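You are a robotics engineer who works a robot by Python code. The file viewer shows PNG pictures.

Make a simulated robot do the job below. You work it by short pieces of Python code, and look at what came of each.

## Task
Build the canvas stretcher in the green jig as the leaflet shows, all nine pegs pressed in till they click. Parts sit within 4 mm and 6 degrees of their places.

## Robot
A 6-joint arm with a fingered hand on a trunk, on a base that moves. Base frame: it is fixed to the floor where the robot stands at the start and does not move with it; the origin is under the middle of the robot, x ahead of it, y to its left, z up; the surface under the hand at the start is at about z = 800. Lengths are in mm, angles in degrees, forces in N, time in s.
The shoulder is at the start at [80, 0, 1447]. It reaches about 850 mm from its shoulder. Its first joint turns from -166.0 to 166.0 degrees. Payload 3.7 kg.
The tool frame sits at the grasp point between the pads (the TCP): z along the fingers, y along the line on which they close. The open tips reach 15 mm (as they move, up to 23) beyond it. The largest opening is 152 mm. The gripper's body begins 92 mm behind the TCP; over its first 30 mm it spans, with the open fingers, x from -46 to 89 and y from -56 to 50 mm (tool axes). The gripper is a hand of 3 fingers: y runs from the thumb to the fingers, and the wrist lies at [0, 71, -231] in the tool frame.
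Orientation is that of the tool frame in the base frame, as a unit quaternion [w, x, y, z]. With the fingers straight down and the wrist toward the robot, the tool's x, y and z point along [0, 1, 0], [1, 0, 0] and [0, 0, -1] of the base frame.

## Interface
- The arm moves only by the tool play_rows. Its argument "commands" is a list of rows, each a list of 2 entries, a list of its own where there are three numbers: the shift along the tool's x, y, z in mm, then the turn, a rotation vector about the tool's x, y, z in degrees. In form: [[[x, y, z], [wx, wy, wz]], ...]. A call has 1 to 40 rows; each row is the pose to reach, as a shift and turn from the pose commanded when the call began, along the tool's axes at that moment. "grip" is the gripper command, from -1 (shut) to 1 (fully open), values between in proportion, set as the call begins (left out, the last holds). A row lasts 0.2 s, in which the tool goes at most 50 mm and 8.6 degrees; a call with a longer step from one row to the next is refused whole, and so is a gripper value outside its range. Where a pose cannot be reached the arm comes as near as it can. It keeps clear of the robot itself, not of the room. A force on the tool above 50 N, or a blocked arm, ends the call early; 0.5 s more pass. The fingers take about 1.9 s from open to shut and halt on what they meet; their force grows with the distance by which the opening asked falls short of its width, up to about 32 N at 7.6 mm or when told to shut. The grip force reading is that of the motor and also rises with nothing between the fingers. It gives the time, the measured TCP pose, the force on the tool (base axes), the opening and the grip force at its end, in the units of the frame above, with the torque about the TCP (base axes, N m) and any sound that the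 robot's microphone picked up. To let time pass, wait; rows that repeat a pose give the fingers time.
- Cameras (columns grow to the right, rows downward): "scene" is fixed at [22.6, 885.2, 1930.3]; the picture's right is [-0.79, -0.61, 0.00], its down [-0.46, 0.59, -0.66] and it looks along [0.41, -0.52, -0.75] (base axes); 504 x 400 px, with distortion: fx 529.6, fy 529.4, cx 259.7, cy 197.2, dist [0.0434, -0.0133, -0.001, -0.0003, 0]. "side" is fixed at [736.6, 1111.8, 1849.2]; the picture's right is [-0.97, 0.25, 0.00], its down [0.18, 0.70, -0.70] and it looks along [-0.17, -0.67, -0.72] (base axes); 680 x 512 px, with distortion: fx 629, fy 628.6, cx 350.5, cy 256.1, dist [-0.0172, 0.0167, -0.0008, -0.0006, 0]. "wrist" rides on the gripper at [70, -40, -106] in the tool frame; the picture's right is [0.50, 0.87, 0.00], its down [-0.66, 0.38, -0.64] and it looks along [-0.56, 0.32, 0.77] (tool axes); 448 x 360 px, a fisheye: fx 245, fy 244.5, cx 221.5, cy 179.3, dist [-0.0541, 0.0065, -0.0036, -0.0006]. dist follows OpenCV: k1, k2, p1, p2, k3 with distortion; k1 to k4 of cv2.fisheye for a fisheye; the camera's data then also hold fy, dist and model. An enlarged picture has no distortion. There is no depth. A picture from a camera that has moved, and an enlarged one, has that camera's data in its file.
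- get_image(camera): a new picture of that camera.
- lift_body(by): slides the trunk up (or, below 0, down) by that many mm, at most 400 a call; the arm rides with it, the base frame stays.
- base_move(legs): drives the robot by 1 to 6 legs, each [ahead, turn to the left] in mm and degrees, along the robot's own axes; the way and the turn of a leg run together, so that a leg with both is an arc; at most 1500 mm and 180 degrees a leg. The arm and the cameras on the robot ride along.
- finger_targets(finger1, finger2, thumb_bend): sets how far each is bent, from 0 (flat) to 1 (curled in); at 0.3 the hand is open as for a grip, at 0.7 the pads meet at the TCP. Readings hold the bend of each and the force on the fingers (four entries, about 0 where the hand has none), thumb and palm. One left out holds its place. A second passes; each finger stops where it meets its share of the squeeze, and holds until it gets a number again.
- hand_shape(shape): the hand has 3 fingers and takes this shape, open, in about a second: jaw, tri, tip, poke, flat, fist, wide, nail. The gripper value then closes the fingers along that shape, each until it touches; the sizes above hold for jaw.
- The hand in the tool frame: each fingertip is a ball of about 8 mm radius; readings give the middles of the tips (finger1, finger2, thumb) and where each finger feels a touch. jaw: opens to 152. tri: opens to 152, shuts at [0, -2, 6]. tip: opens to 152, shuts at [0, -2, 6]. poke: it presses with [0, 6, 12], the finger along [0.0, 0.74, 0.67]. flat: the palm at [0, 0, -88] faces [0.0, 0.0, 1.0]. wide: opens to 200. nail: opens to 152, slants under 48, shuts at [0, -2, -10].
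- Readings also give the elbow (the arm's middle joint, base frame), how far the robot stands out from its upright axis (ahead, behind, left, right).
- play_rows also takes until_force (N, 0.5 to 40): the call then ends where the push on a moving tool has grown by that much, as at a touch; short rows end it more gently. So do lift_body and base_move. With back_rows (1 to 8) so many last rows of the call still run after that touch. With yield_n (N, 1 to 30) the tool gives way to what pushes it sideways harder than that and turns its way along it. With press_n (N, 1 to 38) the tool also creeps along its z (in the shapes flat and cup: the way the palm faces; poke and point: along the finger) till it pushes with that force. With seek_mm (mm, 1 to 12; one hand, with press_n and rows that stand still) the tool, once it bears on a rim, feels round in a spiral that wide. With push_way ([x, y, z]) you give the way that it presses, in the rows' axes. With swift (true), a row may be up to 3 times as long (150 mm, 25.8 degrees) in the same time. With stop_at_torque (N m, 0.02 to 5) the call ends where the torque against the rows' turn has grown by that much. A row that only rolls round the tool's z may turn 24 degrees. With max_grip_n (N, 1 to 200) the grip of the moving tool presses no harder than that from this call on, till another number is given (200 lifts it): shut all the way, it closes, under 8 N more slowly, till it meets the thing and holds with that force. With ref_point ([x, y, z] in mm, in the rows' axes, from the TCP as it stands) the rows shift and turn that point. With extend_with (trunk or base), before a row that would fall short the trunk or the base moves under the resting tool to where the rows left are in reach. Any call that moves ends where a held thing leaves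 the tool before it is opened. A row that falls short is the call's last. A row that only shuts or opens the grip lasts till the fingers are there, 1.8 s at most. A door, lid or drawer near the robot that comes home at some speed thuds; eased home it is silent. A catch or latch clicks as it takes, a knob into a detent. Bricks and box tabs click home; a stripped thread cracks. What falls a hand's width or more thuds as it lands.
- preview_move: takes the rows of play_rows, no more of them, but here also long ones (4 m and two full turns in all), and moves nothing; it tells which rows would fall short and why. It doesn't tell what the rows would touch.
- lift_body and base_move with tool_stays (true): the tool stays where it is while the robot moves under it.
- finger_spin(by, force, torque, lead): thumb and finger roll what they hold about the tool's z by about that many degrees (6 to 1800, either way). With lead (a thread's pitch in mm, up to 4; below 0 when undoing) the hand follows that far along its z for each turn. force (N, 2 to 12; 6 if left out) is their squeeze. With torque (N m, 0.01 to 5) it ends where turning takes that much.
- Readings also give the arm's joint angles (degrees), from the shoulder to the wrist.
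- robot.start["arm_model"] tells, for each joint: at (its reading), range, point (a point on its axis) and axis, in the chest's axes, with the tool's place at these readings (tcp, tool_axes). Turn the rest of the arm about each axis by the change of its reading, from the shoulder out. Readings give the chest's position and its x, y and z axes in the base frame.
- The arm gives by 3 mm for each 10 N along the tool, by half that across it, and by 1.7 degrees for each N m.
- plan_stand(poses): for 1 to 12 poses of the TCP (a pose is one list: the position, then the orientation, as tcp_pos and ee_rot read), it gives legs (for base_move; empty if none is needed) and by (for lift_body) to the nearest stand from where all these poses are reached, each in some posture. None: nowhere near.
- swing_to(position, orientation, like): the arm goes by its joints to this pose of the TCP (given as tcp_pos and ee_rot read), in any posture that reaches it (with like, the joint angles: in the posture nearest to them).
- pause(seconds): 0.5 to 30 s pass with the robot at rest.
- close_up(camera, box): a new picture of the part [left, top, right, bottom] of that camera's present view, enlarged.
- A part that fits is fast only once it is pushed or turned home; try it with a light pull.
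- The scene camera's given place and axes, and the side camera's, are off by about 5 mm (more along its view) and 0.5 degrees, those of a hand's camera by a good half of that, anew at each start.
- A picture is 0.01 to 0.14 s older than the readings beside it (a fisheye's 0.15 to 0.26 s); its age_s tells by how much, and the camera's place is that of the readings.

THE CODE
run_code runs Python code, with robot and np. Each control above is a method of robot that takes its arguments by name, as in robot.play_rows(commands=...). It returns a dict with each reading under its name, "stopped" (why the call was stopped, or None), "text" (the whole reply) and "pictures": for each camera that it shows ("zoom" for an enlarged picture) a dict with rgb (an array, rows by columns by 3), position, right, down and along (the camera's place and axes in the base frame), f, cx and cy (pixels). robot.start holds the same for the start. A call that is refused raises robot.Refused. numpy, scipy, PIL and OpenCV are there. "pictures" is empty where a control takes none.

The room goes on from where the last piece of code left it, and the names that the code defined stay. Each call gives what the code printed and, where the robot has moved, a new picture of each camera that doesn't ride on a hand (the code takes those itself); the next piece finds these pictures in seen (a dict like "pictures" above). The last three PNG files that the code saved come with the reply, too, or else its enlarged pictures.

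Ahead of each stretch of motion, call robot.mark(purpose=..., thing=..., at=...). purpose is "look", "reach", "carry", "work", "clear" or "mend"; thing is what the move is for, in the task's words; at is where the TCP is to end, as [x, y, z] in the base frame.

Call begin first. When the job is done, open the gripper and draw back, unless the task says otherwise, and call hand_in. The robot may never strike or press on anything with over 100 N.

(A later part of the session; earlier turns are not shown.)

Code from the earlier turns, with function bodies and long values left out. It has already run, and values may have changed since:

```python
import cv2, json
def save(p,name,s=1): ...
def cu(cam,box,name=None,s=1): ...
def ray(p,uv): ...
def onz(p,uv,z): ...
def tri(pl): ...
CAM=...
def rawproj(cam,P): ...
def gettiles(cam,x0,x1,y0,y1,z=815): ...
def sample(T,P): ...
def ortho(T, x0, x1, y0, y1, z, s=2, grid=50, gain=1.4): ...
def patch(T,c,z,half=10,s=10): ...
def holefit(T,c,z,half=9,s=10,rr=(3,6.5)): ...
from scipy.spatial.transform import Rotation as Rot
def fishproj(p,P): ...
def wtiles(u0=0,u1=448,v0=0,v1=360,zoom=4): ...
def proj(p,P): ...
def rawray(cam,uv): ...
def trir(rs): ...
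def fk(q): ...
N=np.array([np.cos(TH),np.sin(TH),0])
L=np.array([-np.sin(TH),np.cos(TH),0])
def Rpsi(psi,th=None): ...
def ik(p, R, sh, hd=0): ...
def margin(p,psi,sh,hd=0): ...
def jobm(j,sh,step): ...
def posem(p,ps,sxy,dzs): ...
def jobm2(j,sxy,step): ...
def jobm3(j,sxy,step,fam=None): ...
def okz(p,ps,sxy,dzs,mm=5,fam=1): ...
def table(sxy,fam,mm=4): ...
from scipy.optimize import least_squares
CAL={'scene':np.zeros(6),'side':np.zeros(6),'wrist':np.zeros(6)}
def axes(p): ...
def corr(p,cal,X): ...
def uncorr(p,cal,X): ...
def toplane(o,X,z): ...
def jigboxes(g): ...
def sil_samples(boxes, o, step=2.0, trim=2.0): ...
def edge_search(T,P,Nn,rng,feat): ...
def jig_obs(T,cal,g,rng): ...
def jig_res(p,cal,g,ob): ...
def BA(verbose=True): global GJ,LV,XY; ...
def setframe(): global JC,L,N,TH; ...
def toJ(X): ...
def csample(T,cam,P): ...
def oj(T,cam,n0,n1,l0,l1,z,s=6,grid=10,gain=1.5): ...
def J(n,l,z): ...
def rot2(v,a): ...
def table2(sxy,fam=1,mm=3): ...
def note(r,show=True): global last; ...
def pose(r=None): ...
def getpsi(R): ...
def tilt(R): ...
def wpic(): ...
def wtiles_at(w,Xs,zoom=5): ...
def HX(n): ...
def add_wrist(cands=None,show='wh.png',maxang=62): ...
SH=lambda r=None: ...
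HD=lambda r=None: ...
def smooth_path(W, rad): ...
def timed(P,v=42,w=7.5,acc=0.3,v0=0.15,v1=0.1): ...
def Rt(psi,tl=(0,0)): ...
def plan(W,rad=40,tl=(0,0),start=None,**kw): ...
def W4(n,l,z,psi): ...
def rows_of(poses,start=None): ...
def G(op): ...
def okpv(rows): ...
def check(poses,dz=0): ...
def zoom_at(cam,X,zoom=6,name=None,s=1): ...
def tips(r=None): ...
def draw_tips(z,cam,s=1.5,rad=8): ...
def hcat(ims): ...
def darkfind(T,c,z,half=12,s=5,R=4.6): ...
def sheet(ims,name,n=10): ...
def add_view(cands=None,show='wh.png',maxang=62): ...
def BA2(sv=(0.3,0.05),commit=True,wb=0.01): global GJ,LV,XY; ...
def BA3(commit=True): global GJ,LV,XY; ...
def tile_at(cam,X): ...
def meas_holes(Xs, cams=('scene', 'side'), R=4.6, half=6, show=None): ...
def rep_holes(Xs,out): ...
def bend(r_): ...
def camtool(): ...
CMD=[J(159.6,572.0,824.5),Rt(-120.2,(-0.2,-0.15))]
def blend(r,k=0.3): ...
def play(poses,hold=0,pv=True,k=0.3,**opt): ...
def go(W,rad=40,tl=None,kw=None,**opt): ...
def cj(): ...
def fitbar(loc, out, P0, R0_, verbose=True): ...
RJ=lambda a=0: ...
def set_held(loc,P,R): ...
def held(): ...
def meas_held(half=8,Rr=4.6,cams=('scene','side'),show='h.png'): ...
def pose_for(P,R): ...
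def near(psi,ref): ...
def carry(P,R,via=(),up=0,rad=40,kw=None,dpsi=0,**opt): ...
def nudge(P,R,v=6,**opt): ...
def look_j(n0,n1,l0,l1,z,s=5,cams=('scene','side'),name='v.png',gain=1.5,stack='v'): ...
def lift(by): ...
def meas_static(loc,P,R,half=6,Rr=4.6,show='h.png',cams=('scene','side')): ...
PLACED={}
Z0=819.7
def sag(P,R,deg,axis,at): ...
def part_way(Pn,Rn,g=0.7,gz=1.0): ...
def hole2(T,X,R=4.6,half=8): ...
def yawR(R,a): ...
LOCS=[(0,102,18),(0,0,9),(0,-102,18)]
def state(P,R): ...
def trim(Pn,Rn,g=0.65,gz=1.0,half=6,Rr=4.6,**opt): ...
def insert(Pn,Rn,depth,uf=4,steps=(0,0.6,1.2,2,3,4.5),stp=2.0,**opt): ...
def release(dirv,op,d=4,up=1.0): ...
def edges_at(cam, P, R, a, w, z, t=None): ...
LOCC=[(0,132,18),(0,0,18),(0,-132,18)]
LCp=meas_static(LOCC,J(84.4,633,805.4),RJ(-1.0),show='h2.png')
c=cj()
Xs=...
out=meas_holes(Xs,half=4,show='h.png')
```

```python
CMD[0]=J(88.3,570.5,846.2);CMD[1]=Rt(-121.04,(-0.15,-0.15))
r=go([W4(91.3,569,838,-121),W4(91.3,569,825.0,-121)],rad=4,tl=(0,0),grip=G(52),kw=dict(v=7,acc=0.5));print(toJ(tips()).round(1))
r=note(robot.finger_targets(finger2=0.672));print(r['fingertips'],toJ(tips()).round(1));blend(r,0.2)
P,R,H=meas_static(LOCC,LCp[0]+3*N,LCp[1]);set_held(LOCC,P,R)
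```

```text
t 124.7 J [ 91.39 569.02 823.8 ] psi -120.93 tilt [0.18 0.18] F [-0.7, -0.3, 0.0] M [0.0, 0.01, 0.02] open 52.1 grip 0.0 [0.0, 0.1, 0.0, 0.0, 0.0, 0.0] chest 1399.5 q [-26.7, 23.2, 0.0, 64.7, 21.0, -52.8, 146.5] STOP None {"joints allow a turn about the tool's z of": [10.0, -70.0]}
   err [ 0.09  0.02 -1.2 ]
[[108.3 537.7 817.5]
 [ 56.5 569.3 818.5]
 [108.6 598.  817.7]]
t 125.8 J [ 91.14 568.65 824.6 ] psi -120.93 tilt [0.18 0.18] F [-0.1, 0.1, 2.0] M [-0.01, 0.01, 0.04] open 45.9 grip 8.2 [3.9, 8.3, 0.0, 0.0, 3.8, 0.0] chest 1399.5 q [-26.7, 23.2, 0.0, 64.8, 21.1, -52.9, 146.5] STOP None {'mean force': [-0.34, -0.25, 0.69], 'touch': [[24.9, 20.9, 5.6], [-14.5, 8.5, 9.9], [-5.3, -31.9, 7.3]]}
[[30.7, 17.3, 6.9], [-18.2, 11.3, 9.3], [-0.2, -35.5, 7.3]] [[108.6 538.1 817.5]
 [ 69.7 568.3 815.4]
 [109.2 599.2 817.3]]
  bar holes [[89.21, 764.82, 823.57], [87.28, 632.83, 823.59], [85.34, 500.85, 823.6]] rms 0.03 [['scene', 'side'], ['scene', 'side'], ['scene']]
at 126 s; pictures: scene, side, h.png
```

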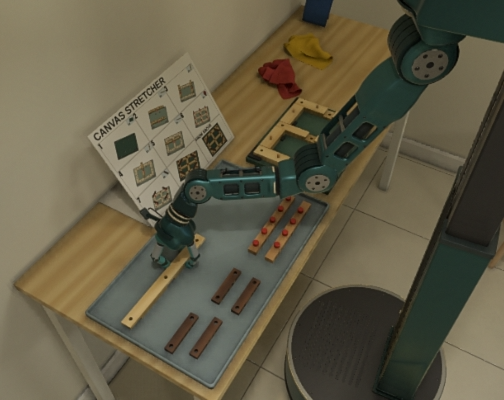

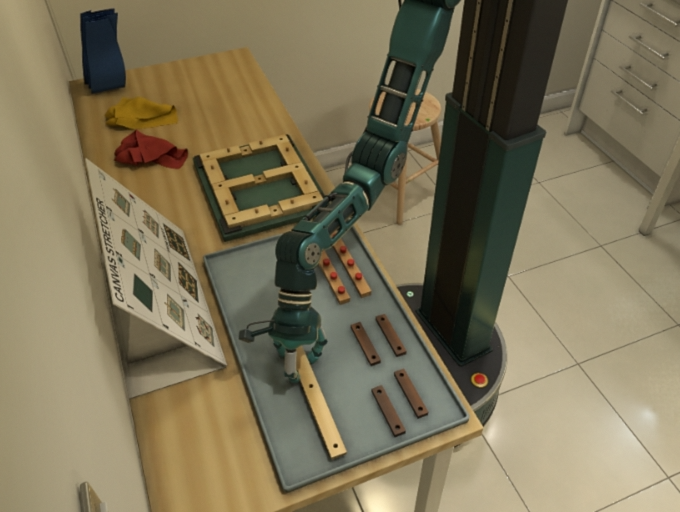

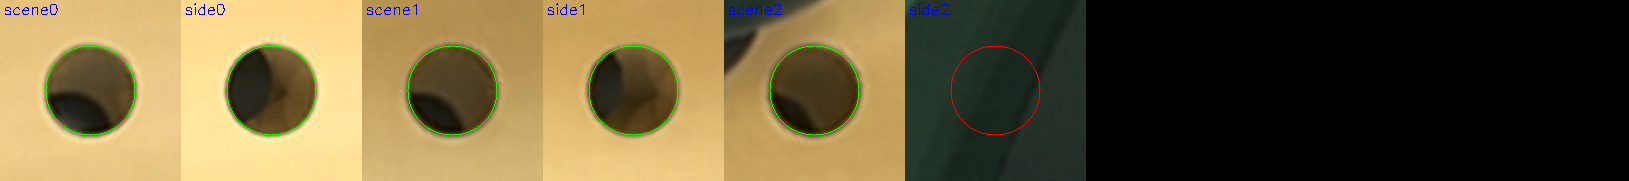

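```python
P,R=held();P,R=sag(P,R,-1.2,N,CMD[0]-[0,0,6]);P,R=sag(P,R,-3.5,L,CMD[0]-[0,0,6]-N*4);set_held(LOCC,P,R)
c=cj();TG=J(-1.15,1.3,Z0);p,Rq=pose_for(TG,RJ(-0.05))
robot.mark(purpose='carry',thing='long cross bar',at=p.round().tolist())
r=carry(TG+[0,0,24],RJ(-0.05),via=[W4(c[0],c[1],886,c[3])],up=22,rad=[(25,60),(50,14)],kw=dict(v=38,acc=0.15,v0=0.1,v1=0.04),hold=1);print(r['fingertips'])
P,R,H=meas_held(half=10)
look_j(-35,35,-160,160,P[2]+18,s=5)
```

```text
t 131.6 J [  6.21 -61.35 862.4 ] psi -120.01 tilt [1.01 3.65] F [-0.6, 0.9, -0.9] M [-0.03, 0.01, 0.0] open 45.9 grip 8.0 [3.8, 7.4, 0.0, 0.0, 3.8, 0.0] chest 1399.5 q [60.6, 38.1, 0.0, 46.8, 34.8, -103.6, 69.6] STOP None {'touch': [[24.7, 20.8, 6.5], [-13.3, 7.5, 8.8], [-5.0, -32.6, 6.2]], "joints allow a turn about the tool's z of": [100.0, -30.0]}
   err [ 2.11  1.3  -0.08]
[[30.7, 17.3, 6.9], [-18.2, 11.3, 9.3], [-1.0, -34.9, 6.0]]
  bar holes [[1.21, 133.67, 862.97], [1.45, 1.67, 861.76], [1.7, -130.32, 860.54]] rms 0.04 [['scene', 'side'], ['scene', 'side'], ['scene']]
at 132 s; pictures: scene, side, h.png, v.png
```

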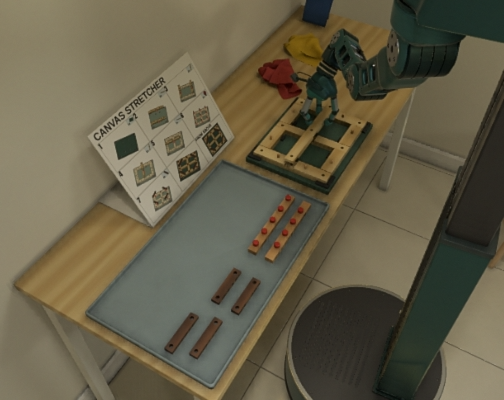

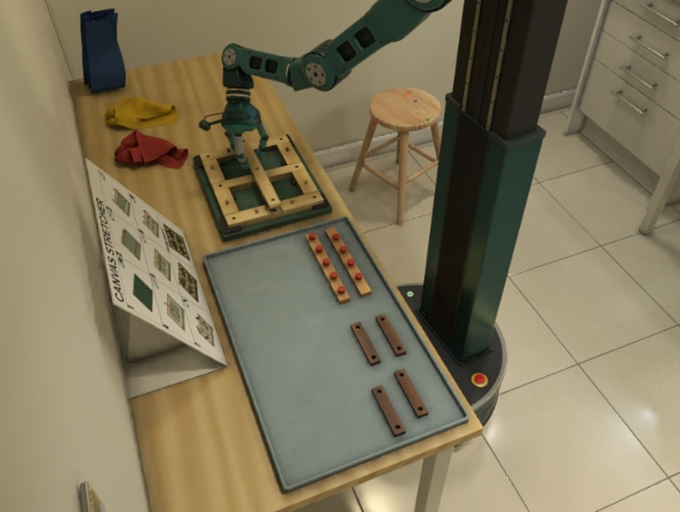

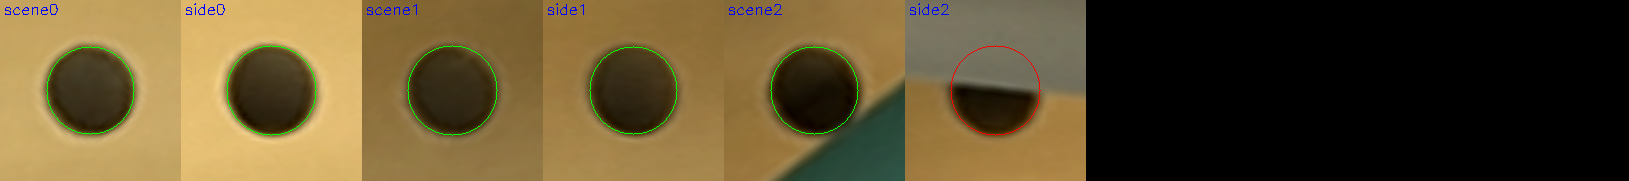

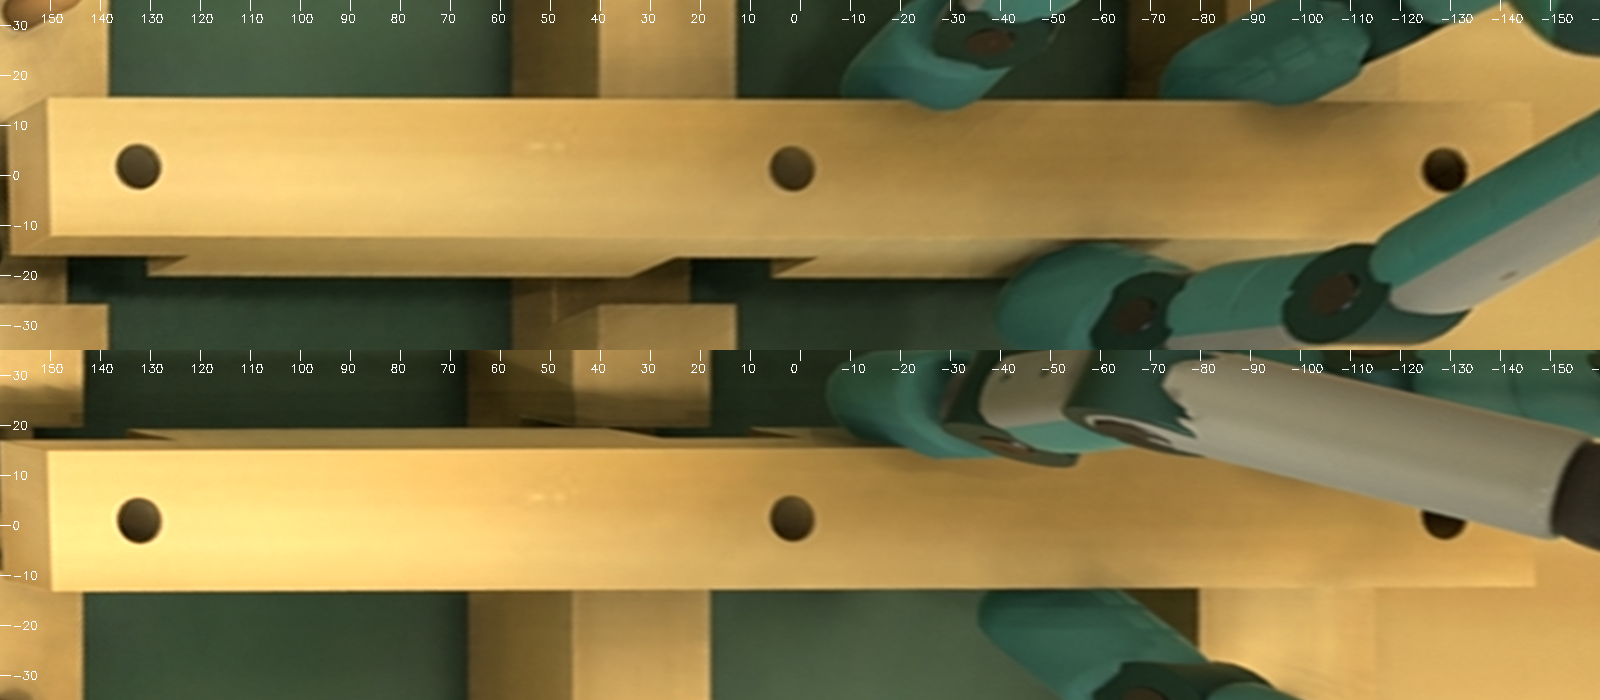

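```python
P,R=held();Q=Rot.from_rotvec(np.radians(1.3)*L).as_matrix();top=P+R@[0,0,18];R=Q@R;P=top-R@[0,0,18];set_held(LOCC,P,R)
Rn=Rot.from_rotvec(np.radians(1.3)*L).as_matrix()@RJ(-0.05)
def tgt(h): return J(-1.15,1.3,Z0+h+13.5)-Rn@[0,0,13.5]
P,R,H=trim(tgt(19.5),Rn,g=0.75)
```

```text
t 132.3 J [  4.49 -62.13 859.9 ] psi -120.12 tilt [1.01 3.65] F [0.2, 0.0, -0.9] M [-0.05, 0.02, 0.02] open 45.9 grip 8.1 [3.7, 7.4, 0.0, 0.0, 3.8, 0.1] chest 1399.5 q [60.7, 38.4, 0.0, 45.2, 34.6, -102.7, 68.9] STOP None {'touch': [[25.6, 20.6, 6.1], [-14.0, 8.3, 9.3], [-4.8, -32.3, 5.8]], "joints allow a turn about the tool's z of": [100.0, -20.0]}
   err [1.75 0.42 1.55]
  bar holes [[0.33, 133.74, 859.26], [0.52, 1.75, 857.92], [0.71, -130.24, 856.57]] rms 0.05 [['scene', 'side'], ['scene', 'side'], ['scene']]
  asked [-1.87 -0.4  -4.56 -0.11] got [-0.93  0.09 -3.84 -0.01] left [-1.57 -0.63 -0.72 -0.13] dq [ 0.12 -0.51  0.    0.17 -0.31  0.56 -0.39]
at 132 s; pictures: scene, side, h.png
```

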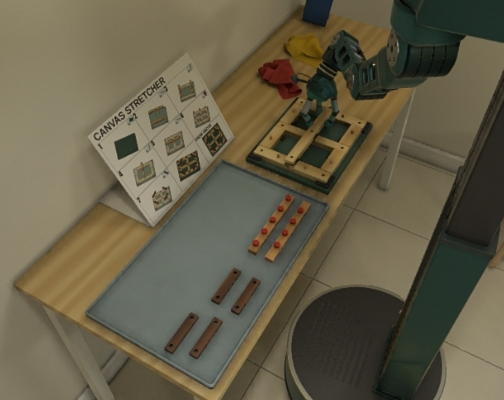

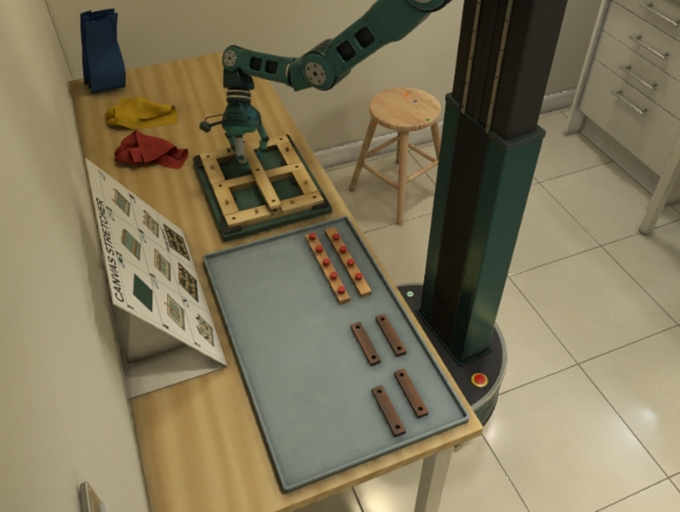

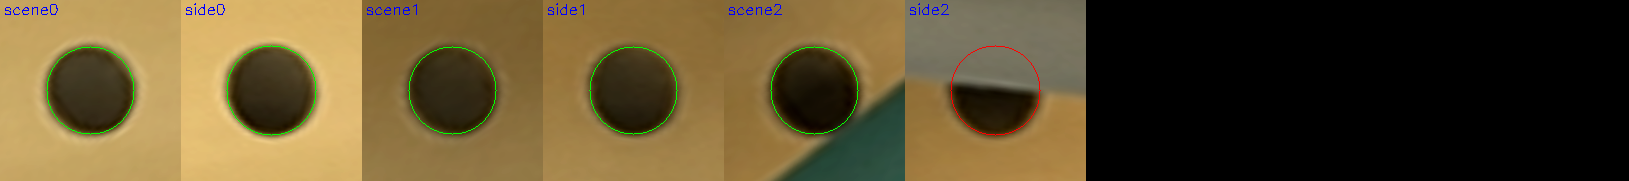

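```python
Pa,Ra=part_way(tgt(12),Rn,0.9);Ph=held()[0]
p1,R1=pose_for(np.r_[Pa[:2],Ph[2]],Ra);D=Ph[2]-Pa[2]
r=play([(p1-np.array([0,0,d]),R1) for d in (0,1.5,4,6.5,D)],k=0,hold=1)
P,R,H=meas_held(half=6)
```

```text
t 133.7 J [  3.31 -63.38 854.  ] psi -119.89 tilt [0.68 3.4 ] F [1.5, 1.1, 5.3] M [-0.03, 0.06, -0.01] open 46.1 grip 9.7 [4.9, 9.1, 0.0, 0.0, 5.0, 0.0] chest 1399.5 q [61.0, 38.0, 0.0, 45.0, 34.3, -101.8, 68.0] STOP None {'touch': [[26.3, 21.0, 5.7], [-14.6, 7.4, 9.8], [-4.9, -31.8, 6.2]], "joints allow a turn about the tool's z of": [100.0, -20.0]}
   err [ 2.12 -0.43  3.28]
  bar holes [[-0.64, 132.11, 854.08], [-0.57, 0.11, 854.0], [-0.5, -131.89, 853.92]] rms 0.03 [['scene', 'side'], ['scene'], ['scene']]
at 134 s; pictures: scene, side, h.png
```

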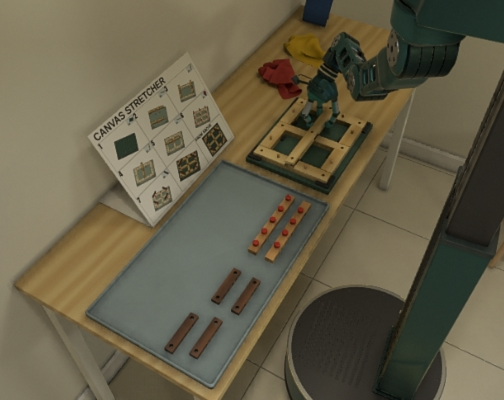

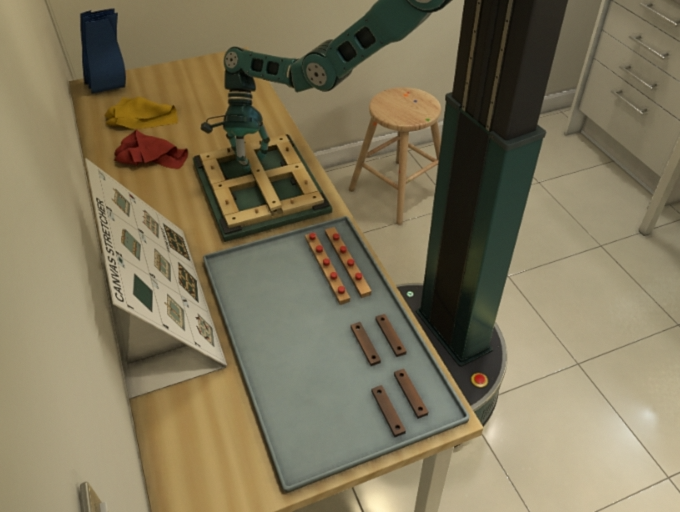

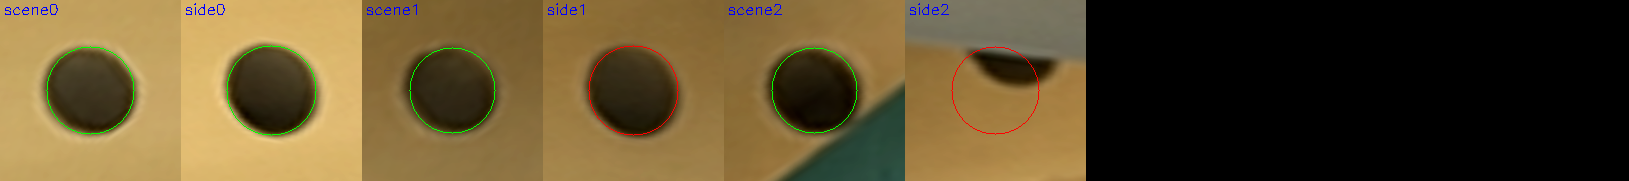

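```python
p0,R0c=CMD
r=play([(p0+L*b+np.array([0,0,d]),R0c) for b,d in ((0.2,2.0),(0.7,3.0),(1.2,3.0))],k=0,pv=False,hold=1)
P,R,H=meas_held(half=6)
look_j(-35,35,-160,160,H[1][2],s=5)
```

```text
t 134.6 J [  2.28 -62.02 854.1 ] psi -120.12 tilt [0.58 3.44] F [-0.2, 0.0, 0.0] M [-0.04, -0.04, -0.01] open 46.1 grip 7.4 [3.8, 7.5, 0.1, 0.0, 3.8, 0.1] chest 1399.4 q [60.9, 37.4, 0.0, 46.3, 34.4, -102.3, 68.4] STOP None {'touch': [[24.7, 20.8, 6.1], [-13.4, 8.1, 9.3], [-5.2, -31.8, 6.3]], "joints allow a turn about the tool's z of": [100.0, -30.0]}
   err [ 1.09 -0.28  0.38]
  bar holes [[-2.14, 133.89, 853.19], [-2.16, 1.89, 853.15], [-2.17, -130.11, 853.11]] rms 0.06 [['scene', 'side'], ['scene', 'side'], ['scene']]
at 135 s; pictures: scene, side, h.png, v.png
```

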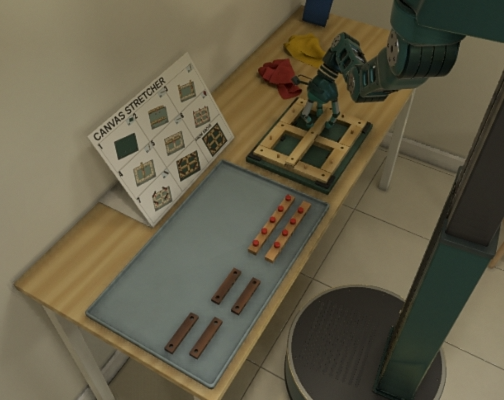

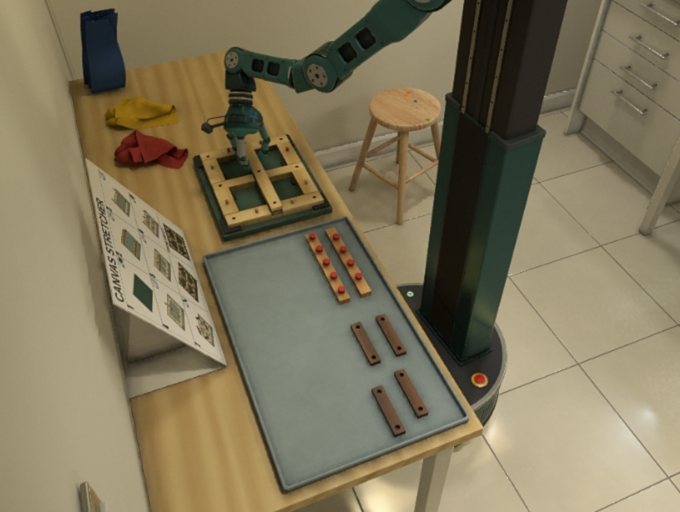

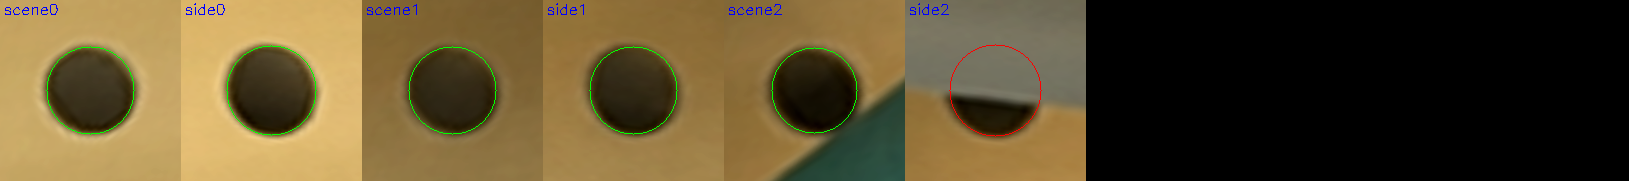

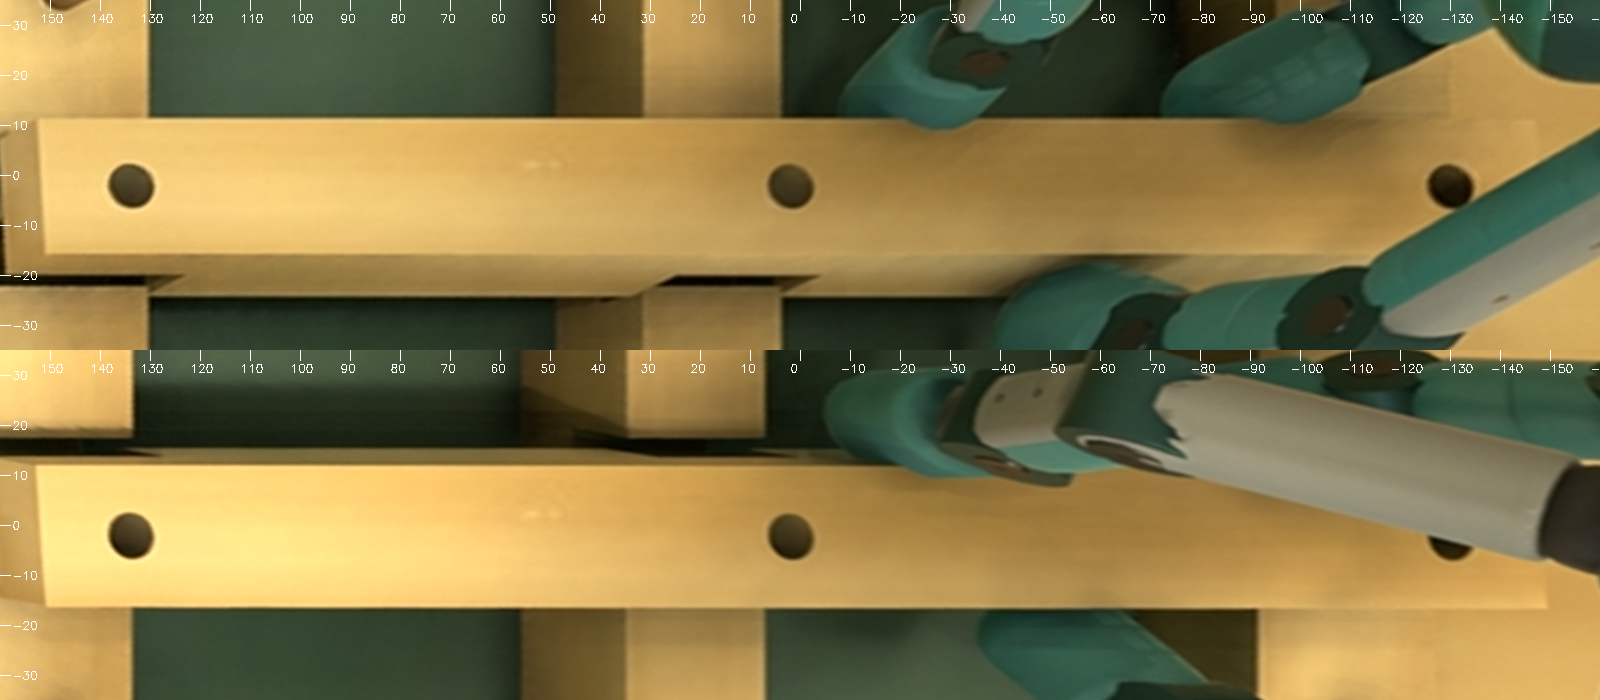

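```python
p0,R0c=CMD
r=play([(p0-L*0.3+N*0.2-np.array([0,0,d]),R0c) for d in (2,4,5.5,6.5,7.5,8.5,9.5,10.5)],k=0,pv=False,until_force=2.5)
P,R,H=meas_held(half=6)
```

```text
t 136.5 J [  3.2  -61.95 843.7 ] psi -120.12 tilt [0.58 3.44] F [0.2, -0.3, -0.2] M [-0.03, -0.01, -0.03] open 46.1 grip 7.6 [3.7, 7.6, 0.1, 0.0, 4.1, 0.1] chest 1399.5 q [60.8, 38.4, 0.0, 42.0, 34.0, -99.5, 66.6] STOP None {'touch': [[24.7, 20.7, 6.2], [-13.8, 7.2, 8.6], [-4.6, -32.0, 5.1]], "joints allow a turn about the tool's z of": [100.0, -20.0]}
   err [1.81 0.1  0.48]
  bar holes [[-1.04, 134.21, 843.53], [-1.01, 2.21, 843.17], [-0.97, -129.79, 842.8]] rms 0.04 [['scene', 'side'], ['scene', 'side'], ['scene']]
at 137 s; pictures: scene, side, h.png
```

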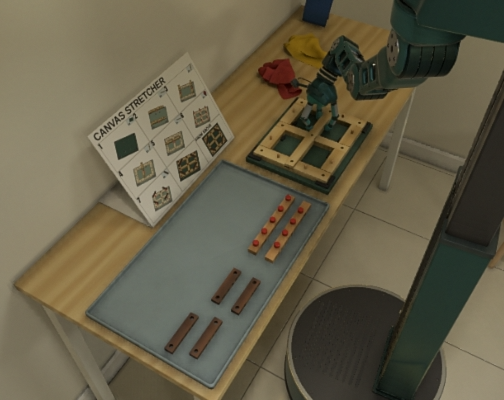

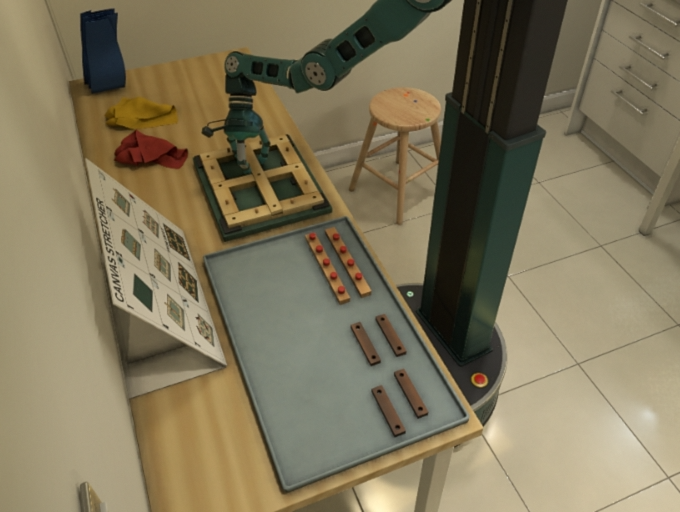

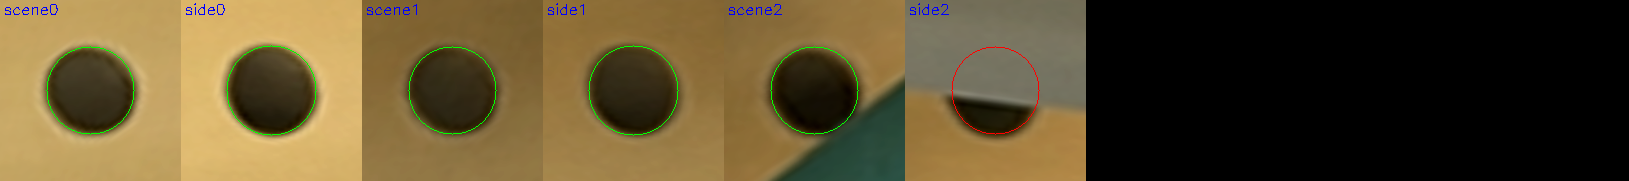

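```python
p0,R0c=CMD;cen=held()[0]+held()[1]@[0,-63,13]
poses=[]
for f_,d in ((0.3,1.3),(0.6,2.7),(0.9,4),(1,5.0)):
    Q=Rot.from_rotvec(np.radians(-2.2*f_)*L).as_matrix();poses.append((cen+Q@(p0-cen)-L*0.9*f_-[0,0,d],Q@R0c))
r=play(poses,k=0,pv=False,until_force=5)
P,R,H=meas_held(half=6);print(toJ(tips()).round(1))
```

```text
t 137.8 J [  2.71 -63.29 838.9 ] psi -120.12 tilt [0.45 1.66] F [-0.9, 0.0, 1.2] M [-0.02, 0.01, 0.0] open 46.0 grip 7.8 [3.2, 8.0, 0.0, 0.0, 3.7, 0.0] chest 1399.5 q [61.5, 38.0, 0.0, 41.5, 35.0, -98.3, 64.7] STOP None {'touch': [[25.4, 20.8, 5.7], [-14.8, 7.6, 9.9], [-5.2, -31.4, 6.1]], "joints allow a turn about the tool's z of": [100.0, -20.0]}
   err [ 1.52 -0.35  0.59]
  bar holes [[-0.47, 133.08, 838.14], [-0.52, 1.08, 838.04], [-0.58, -130.91, 837.95]] rms 0.03 [['scene', 'side'], ['scene', 'side'], ['scene']]
[[ 20.4 -93.6 831.2]
 [-19.  -63.9 830.2]
 [ 19.2 -32.6 832.7]]
at 138 s; pictures: scene, side, h.png
```

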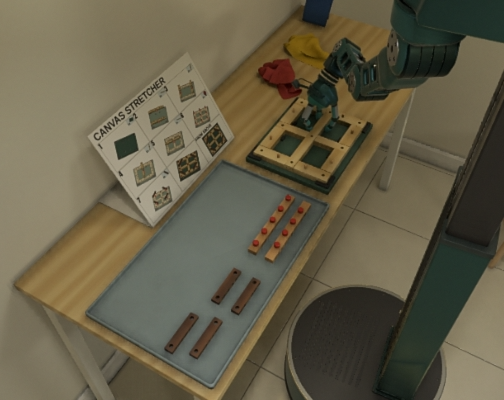

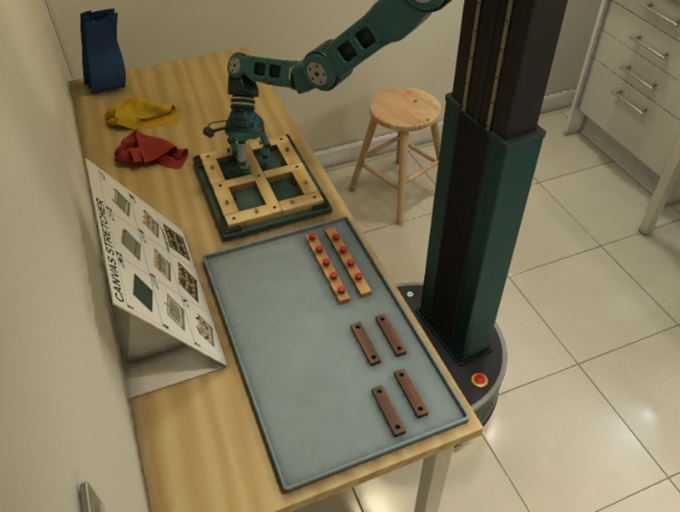

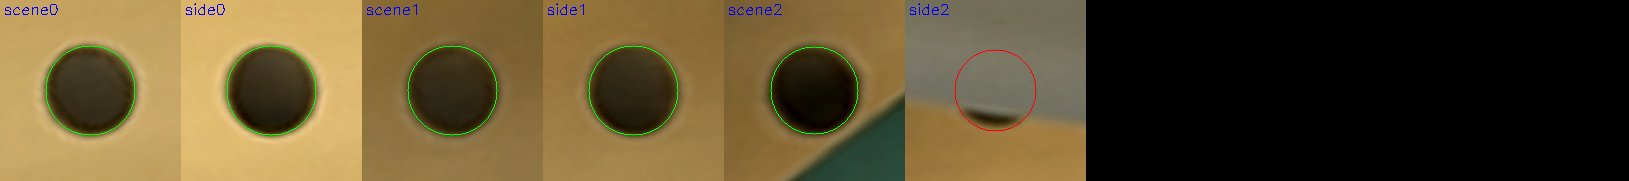

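```python
robot.mark(purpose='clear',thing='long cross bar',at=(CMD[0]+N*5+[0,0,50]).round().tolist())
r=note(robot.finger_targets(finger2=0.52));print(r['fingertips'])
p0,R0c=CMD
r=play([(p0+N*2.5+[0,0,0.3],R0c),(p0+N*5+[0,0,1],R0c)],pv=False);print(toJ(tips()).round(1))
PLACED['LC']=meas_static(LOCC,J(-1,1,Z0),RJ());
```

```text
t 138.8 J [  4.94 -63.3  838.4 ] psi -120.12 tilt [0.45 1.66] F [0.9, 0.2, 1.0] M [0.03, 0.0, 0.01] open 44.3 grip 1.0 [0.6, 0.1, 0.0, 0.1, 0.8, 0.0] chest 1399.5 q [61.5, 38.0, 0.0, 41.5, 35.0, -98.3, 64.7] STOP None {'mean force': [0.74, 0.14, 0.11], 'touch': [[23.3, 21.0, 5.8], None, [-6.2, -29.5, 6.3]]}
[[29.9, 16.8, 6.2], [-35.6, 20.3, 10.1], [-0.4, -34.1, 6.0]]
t 139.8 J [  6.6  -61.51 839.8 ] psi -120.12 tilt [0.45 1.66] F [-0.5, -0.1, 0.2] M [-0.01, 0.0, -0.02] open 43.5 grip 0.1 [0.0, 0.0, 0.0, 0.0, 0.0, 0.0] chest 1399.5 q [61.2, 38.2, 0.0, 41.3, 35.1, -98.2, 64.9] STOP stopped in row 2: the held thing left the tool; the commanded pose is now the measured one {"joints allow a turn about the tool's z of": [100.0, -20.0], 'stopped in row 2': 'the held thing left the tool; the commanded pose is now the measured one'}
[[ 23.8 -91.  832.9]
 [-34.8 -61.8 833.9]
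 [ 22.8 -33.  833.3]]
  bar holes [[-1.69, 132.92, 837.79], [-1.76, 0.92, 837.69], [-1.83, -131.08, 837.59]] rms 0.02 [['scene', 'side'], ['scene', 'side'], ['scene']]
at 140 s; pictures: scene, side, h.png
```

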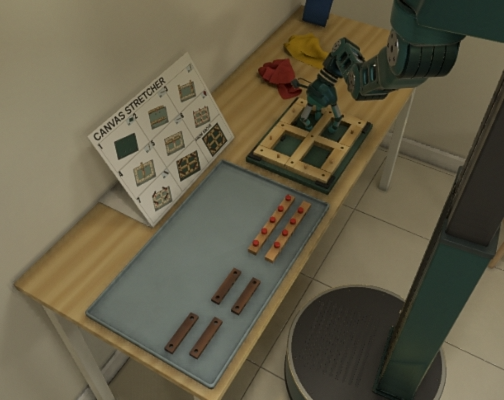

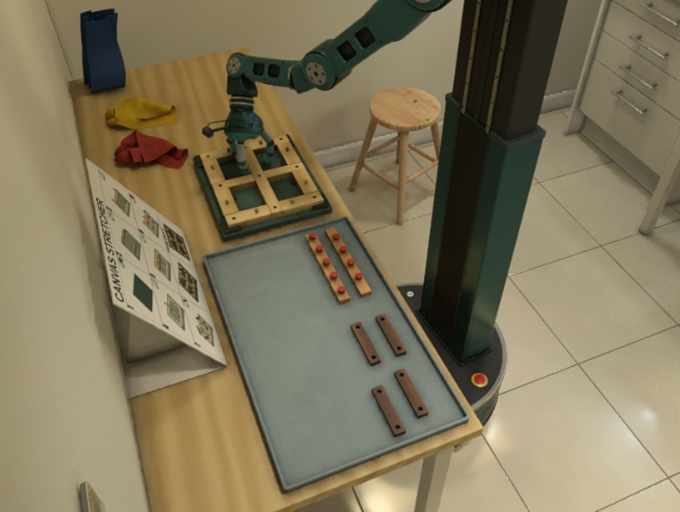

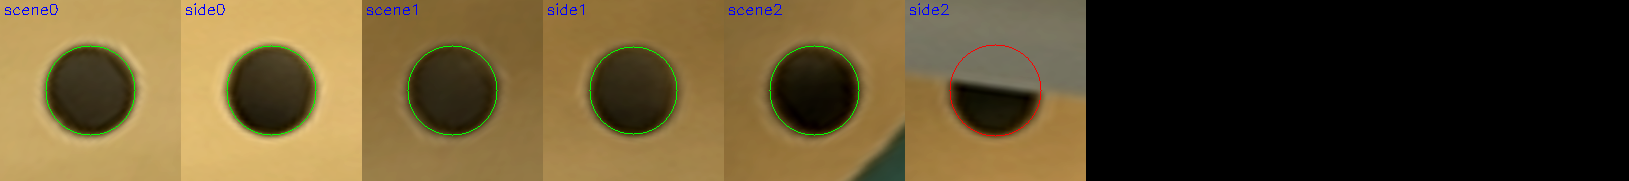

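```python
CMD[0]=J(6.6,-62.4,839.6);CMD[1]=Rt(-120.12,(0.45,1.5))
pegs0=[(-54,255+45*i) for i in range(5)]+[(-104,277.5+45*i) for i in range(4)]
holes0=[(a,b) for a in (101,-1.5,-103) for b in (133,1,-131)]
for dz in (0,35,70):
    print('trunk',last['chest position'][2]+dz)
    for nm,pts,zs in (('peg',pegs0,(835,885)),('hole',holes0,(850,885))):
        for q in pts:
            o=[]
            for ps in range(-230,-70,10):
                m=min(check([(J(q[0],q[1],z_),Rt(ps)) for z_ in zs],dz));qs=[ik(J(q[0],q[1],z_),Rt(ps),SH()+[0,0,dz],HD())[0] for z_ in zs]
                if m>=5 and all(x[6]>0 for x in qs): o.append((ps,int(min(x[1] for x in qs))))
            print(' ',nm,q,(o[0],o[-1],[x for x in o if x[0]==-140]) if o else None)
ims=[]
for cam in CAM:
    z=zoom_at(cam,J(-54,390,828));u,v=proj(z,corr(z,CAL[cam],J(-54,390,828)[None]))[0].astype(int)
    ims.append(cv2.resize(np.clip(z['rgb'][v-60:v+60,u-60:u+60]*1.6,0,255).astype(np.uint8),None,fx=6,fy=6,interpolation=cv2.INTER_CUBIC))
save(hcat(ims),'p.png')
```

```text
trunk 1399.5
  peg (-54, 255) ((-170, -19), (-110, -9), [(-140, -15)])
  peg (-54, 300) ((-160, -19), (-100, -9), [(-140, -17)])
  peg (-54, 345) ((-150, -18), (-90, -8), [(-140, -17)])
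  peg (-54, 390) ((-140, -15), (-80, -5), [(-140, -15)])
  peg (-54, 435) ((-130, -11), (-80, -3), [])
  peg (-104, 277.5) ((-170, -28), (-110, -18), [(-140, -24)])
  peg (-104, 322.5) ((-150, -27), (-90, -16), [(-140, -26)])
  peg (-104, 367.5) ((-140, -24), (-80, -14), [(-140, -24)])
  peg (-104, 412.5) ((-130, -20), (-80, -12), [])
  hole (101, 133) ((-180, 10), (-100, 26), [(-140, 17)])
  hole (101, 1) ((-200, 21), (-120, 37), [(-140, 32)])
  hole (101, -131) None
  hole (-1.5, 133) ((-190, -5), (-120, 6), [(-140, 2)])
  hole (-1.5, 1) ((-210, 6), (-130, 20), [(-140, 18)])
  hole (-1.5, -131) ((-220, 24), (-150, 39), [])
  hole (-103, 133) ((-200, -20), (-140, -9), [(-140, -9)])
  hole (-103, 1) ((-220, -4), (-150, 6), [])
  hole (-103, -131) ((-230, 14), (-140, 32), [(-140, 32)])
trunk 1434.5
  peg (-54, 255) ((-170, -19), (-100, -7), [(-140, -15)])
  peg (-54, 300) ((-160, -19), (-90, -7), [(-140, -17)])
  peg (-54, 345) ((-150, -18), (-80, -6), [(-140, -17)])
  peg (-54, 390) ((-140, -15), (-80, -5), [(-140, -15)])
  peg (-54, 435) ((-130, -11), (-80, -3), [])
  peg (-104, 277.5) ((-170, -28), (-100, -16), [(-140, -24)])
  peg (-104, 322.5) ((-150, -27), (-80, -14), [(-140, -26)])
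  peg (-104, 367.5) ((-140, -24), (-80, -14), [(-140, -24)])
  peg (-104, 412.5) ((-130, -20), (-80, -12), [])
  hole (101, 133) ((-180, 10), (-90, 28), [(-140, 17)])
  hole (101, 1) ((-200, 21), (-140, 33), [(-140, 33)])
  hole (101, -131) None
  hole (-1.5, 133) ((-190, -5), (-110, 8), [(-140, 2)])
  hole (-1.5, 1) ((-210, 6), (-120, 22), [(-140, 18)])
  hole (-1.5, -131) ((-220, 24), (-170, 34), [])
  hole (-103, 133) ((-200, -20), (-130, -8), [(-140, -10)])
  hole (-103, 1) ((-220, -4), (-140, 9), [(-140, 9)])
  hole (-103, -131) ((-230, 14), (-140, 33), [(-140, 33)])
trunk 1469.5
  peg (-54, 255) ((-170, -19), (-90, -5), [(-140, -15)])
  peg (-54, 300) ((-160, -19), (-80, -5), [(-140, -17)])
  peg (-54, 345) ((-150, -17), (-80, -6), [(-140, -17)])
  peg (-54, 390) ((-140, -15), (-80, -5), [(-140, -15)])
  peg (-54, 435) ((-130, -11), (-80, -3), [])
  peg (-104, 277.5) ((-170, -28), (-90, -14), [(-140, -24)])
  peg (-104, 322.5) ((-160, -27), (-80, -14), [(-140, -25)])
  peg (-104, 367.5) ((-140, -24), (-80, -14), [(-140, -24)])
  peg (-104, 412.5) ((-130, -20), (-80, -12), [])
  hole (101, 133) ((-190, 10), (-100, 27), [(-140, 17)])
  hole (101, 1) ((-200, 22), (-160, 29), [])
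  hole (101, -131) None
  hole (-1.5, 133) ((-190, -5), (-100, 10), [(-140, 2)])
  hole (-1.5, 1) ((-210, 6), (-100, 28), [(-140, 18)])
  hole (-1.5, -131) ((-220, 26), (-200, 28), [])
  hole (-103, 133) ((-200, -20), (-120, -6), [(-140, -10)])
  hole (-103, 1) ((-220, -4), (-130, 11), [(-140, 9)])
  hole (-103, -131) ((-230, 15), (-160, 29), [])
at 140 s; pictures: p.png
```

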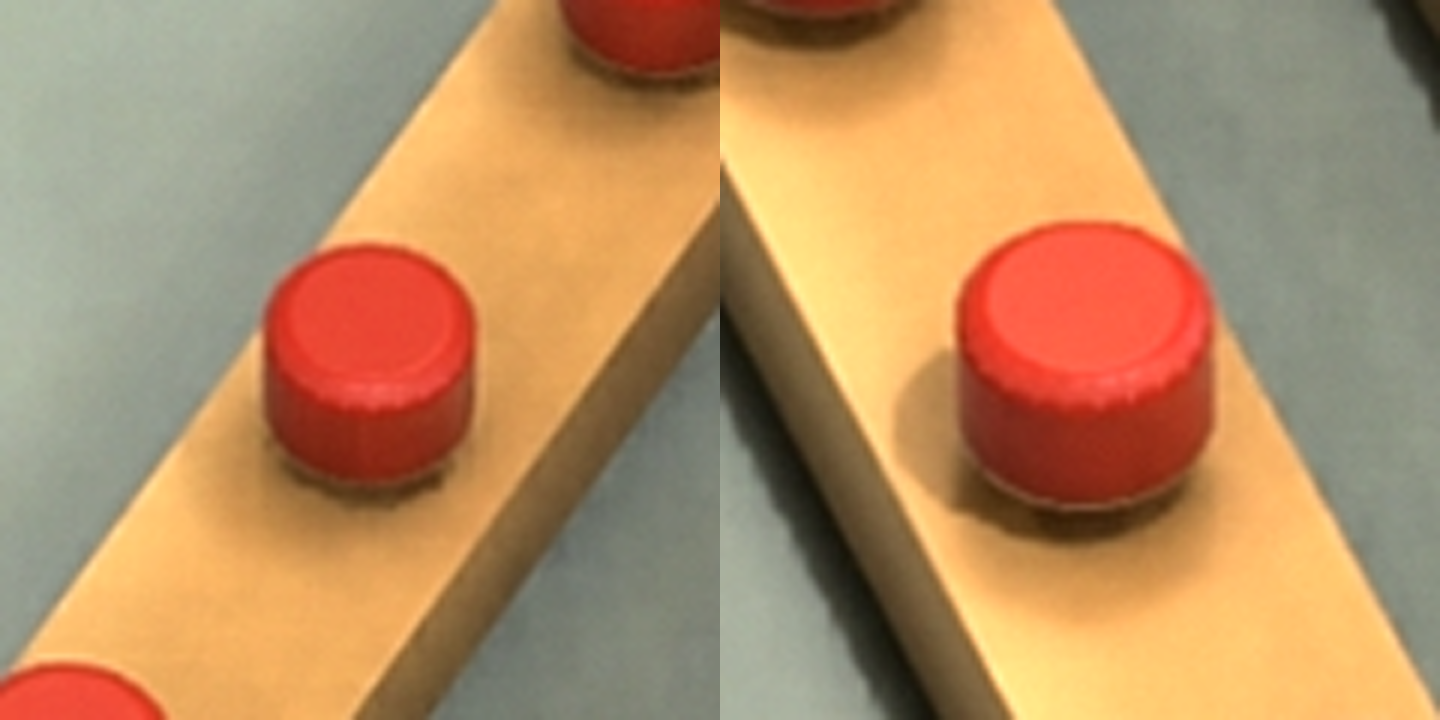

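```python
def red(im): return (im[...,0]-1.9*im[...,1])/(im[...,0]+im[...,1]+10)
ANG=np.linspace(0,2*np.pi,48,endpoint=False)
def pegpts(c,hh=12,ax=None):
    ax=np.array([0,0,1.]) if ax is None else ax/np.linalg.norm(ax);a=np.cross(ax,[0,1,0]);a/=np.linalg.norm(a);b=np.cross(ax,a)
    cir=np.cos(ANG)[:,None]*a+np.sin(ANG)[:,None]*b
    return np.vstack([c+cir*6.5,c+cir*8-ax*1.5,c+cir*8-ax*hh])
def support(t,cam,Pts,dirs):
    uv=proj(t,corr(t,CAL[cam],Pts));S=uv@dirs.T;return S.max(0),uv[S.argmax(0)]
def peg_edges(t,cam,c,hh,rng=3.0):
    dirs=np.c_[np.cos(ANG),np.sin(ANG)];h,pt=support(t,cam,pegpts(c,hh),dirs)
    sc=t['f']/((c-t['position'])@t['along']);F=cv2.GaussianBlur(red(t['rgb'].astype(np.float32)),(0,0),0.6)
    m=(F>0.02).astype(np.uint8);cs,_=cv2.findContours(m,cv2.RETR_EXTERNAL,cv2.CHAIN_APPROX_NONE)
    uc=proj(t,corr(t,CAL[cam],(c-[0,0,hh/2])[None]))[0]
    cs=[k for k in cs if cv2.contourArea(k)>60*sc*sc]
    if not cs: return None
    k=min(cs,key=lambda k:np.linalg.norm(k[:,0].mean(0)-uc))[:,0].astype(float)
    if np.linalg.norm(k.mean(0)-uc)>9*sc: return None
    S=k@dirs.T;p0=k[S.argmax(0)];s=np.arange(-3,3.01,0.1)
    Gx=p0[:,0:1]+dirs[:,0:1]*s;Gy=p0[:,1:2]+dirs[:,1:2]*s
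    g=cv2.remap(t['rgb'].astype(np.float32),np.float32(Gx),np.float32(Gy),cv2.INTER_LINEAR);v=(g[...,0]-1.9*g[...,1])
    mid=(v[:,:8].mean(1)+v[:,-8:].mean(1))/2;kk=np.array([np.argmax(vv<mm) for vv,mm in zip(v,mid)])
    return dirs,(p0*dirs).sum(1)+s[kk],sc
def fit_peg(c0,hh=None,cams=('scene','side'),tiles=None):
    E={}
    for cam in cams:
        t=(tiles or {}).get(cam) or tile_at(cam,c0);e=peg_edges(t,cam,c0,hh or 12)
        if e: E[cam]=(t,e)
    if not E: return None
    def f(x):
        return np.r_[np.concatenate([(support(t,cam,pegpts(c0+x[:3],hh or x[3]),e[0])[0]-e[1])/e[2]+x[4] for cam,(t,e) in E.items()]),x[:3]*0.01,(x[3]-12)*0.01,x[4]*1.0]
    s=least_squares(f,[0,0,0,12,0],loss='cauchy',f_scale=0.2)
    return c0+s.x[:3],s.x[3],float(np.median(abs(s.fun))),list(E)
PEG=[]
for q in pegs0:
    o=fit_peg(J(q[0],q[1],833));PEG.append(o[0]);print(toJ(o[0]).round(2),round(o[1],2),round(o[2],2),o[3])
for dz in (-25,-45,):
    print('trunk',last['chest position'][2]+dz)
    for nm,pts,zs in (('peg',pegs0,(835,885)),('hole',holes0,(850,885))):
        for q in pts:
            o=[]
            for ps in range(-230,-70,10):
                m=min(check([(J(q[0],q[1],z_),Rt(ps)) for z_ in zs],dz));qs=[ik(J(q[0],q[1],z_),Rt(ps),SH()+[0,0,dz],HD())[0] for z_ in zs]
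                if m>=5 and all(x[6]>0 for x in qs): o.append((ps,int(min(x[1] for x in qs))))
            print(' ',nm,q,(o[0],o[-1],[x for x in o if x[0]==-140]) if o else None)
```

```text
[-54.17 255.08 834.6 ] 10.54 0.05 ['scene', 'side']
[-54.09 299.91 834.41] 10.64 0.03 ['scene', 'side']
[-54.14 344.88 834.3 ] 10.46 0.05 ['scene', 'side']
[-54.11 389.91 834.34] 10.32 0.05 ['scene', 'side']
[-54.1  434.85 834.23] 10.37 0.06 ['scene', 'side']
[-104.12  277.6   834.5 ] 10.62 0.07 ['scene', 'side']
[-104.1   322.48  834.49] 10.49 0.04 ['scene', 'side']
[-104.16  367.45  834.47] 10.6 0.05 ['scene', 'side']
[-104.2   412.49  834.45] 10.33 0.06 ['scene', 'side']
trunk 1374.5
  peg (-54, 255) ((-170, -19), (-120, -11), [(-140, -15)])
  peg (-54, 300) ((-160, -19), (-110, -11), [(-140, -16)])
  peg (-54, 345) ((-150, -17), (-90, -7), [(-140, -16)])
  peg (-54, 390) ((-140, -15), (-80, -5), [(-140, -15)])
  peg (-54, 435) ((-130, -11), (-80, -3), [])
  peg (-104, 277.5) ((-170, -28), (-110, -18), [(-140, -24)])
  peg (-104, 322.5) ((-150, -27), (-100, -18), [(-140, -26)])
  peg (-104, 367.5) ((-140, -24), (-90, -16), [(-140, -24)])
  peg (-104, 412.5) ((-130, -20), (-80, -12), [])
  hole (101, 133) ((-180, 11), (-110, 23), [(-140, 17)])
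  hole (101, 1) ((-200, 21), (-110, 40), [(-140, 32)])
  hole (101, -131) ((-210, 39), (-190, 42), [])
  hole (-1.5, 133) ((-190, -4), (-130, 4), [(-140, 2)])
  hole (-1.5, 1) ((-210, 7), (-140, 18), [(-140, 18)])
  hole (-1.5, -131) ((-220, 24), (-140, 41), [(-140, 41)])
  hole (-103, 133) ((-200, -19), (-150, -11), [])
  hole (-103, 1) ((-220, -3), (-160, 5), [])
  hole (-103, -131) ((-230, 15), (-150, 29), [])
trunk 1354.5
  peg (-54, 255) ((-170, -18), (-120, -10), [(-140, -14)])
  peg (-54, 300) ((-160, -18), (-110, -10), [(-140, -16)])
  peg (-54, 345) ((-150, -17), (-100, -9), [(-140, -16)])
  peg (-54, 390) ((-140, -14), (-90, -6), [(-140, -14)])
  peg (-54, 435) ((-130, -10), (-80, -2), [])
  peg (-104, 277.5) ((-160, -27), (-120, -20), [(-140, -24)])
  peg (-104, 322.5) ((-150, -26), (-110, -20), [(-140, -25)])
  peg (-104, 367.5) ((-140, -24), (-90, -15), [(-140, -24)])
  peg (-104, 412.5) ((-130, -20), (-80, -11), [])
  hole (101, 133) ((-180, 11), (-120, 21), [(-140, 17)])
  hole (101, 1) ((-200, 21), (-110, 40), [(-140, 31)])
  hole (101, -131) ((-210, 38), (-180, 44), [])
  hole (-1.5, 133) ((-190, -3), (-140, 3), [(-140, 3)])
  hole (-1.5, 1) ((-210, 7), (-140, 18), [(-140, 18)])
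  hole (-1.5, -131) ((-220, 24), (-130, 44), [(-140, 41)])
  hole (-103, 133) ((-200, -19), (-150, -10), [])
  hole (-103, 1) ((-220, -3), (-160, 6), [])
  hole (-103, -131) ((-230, 15), (-160, 27), [])
at 140 s; pictures: 924_zoom.png, 925_zoom.png, 926_zoom.png
```

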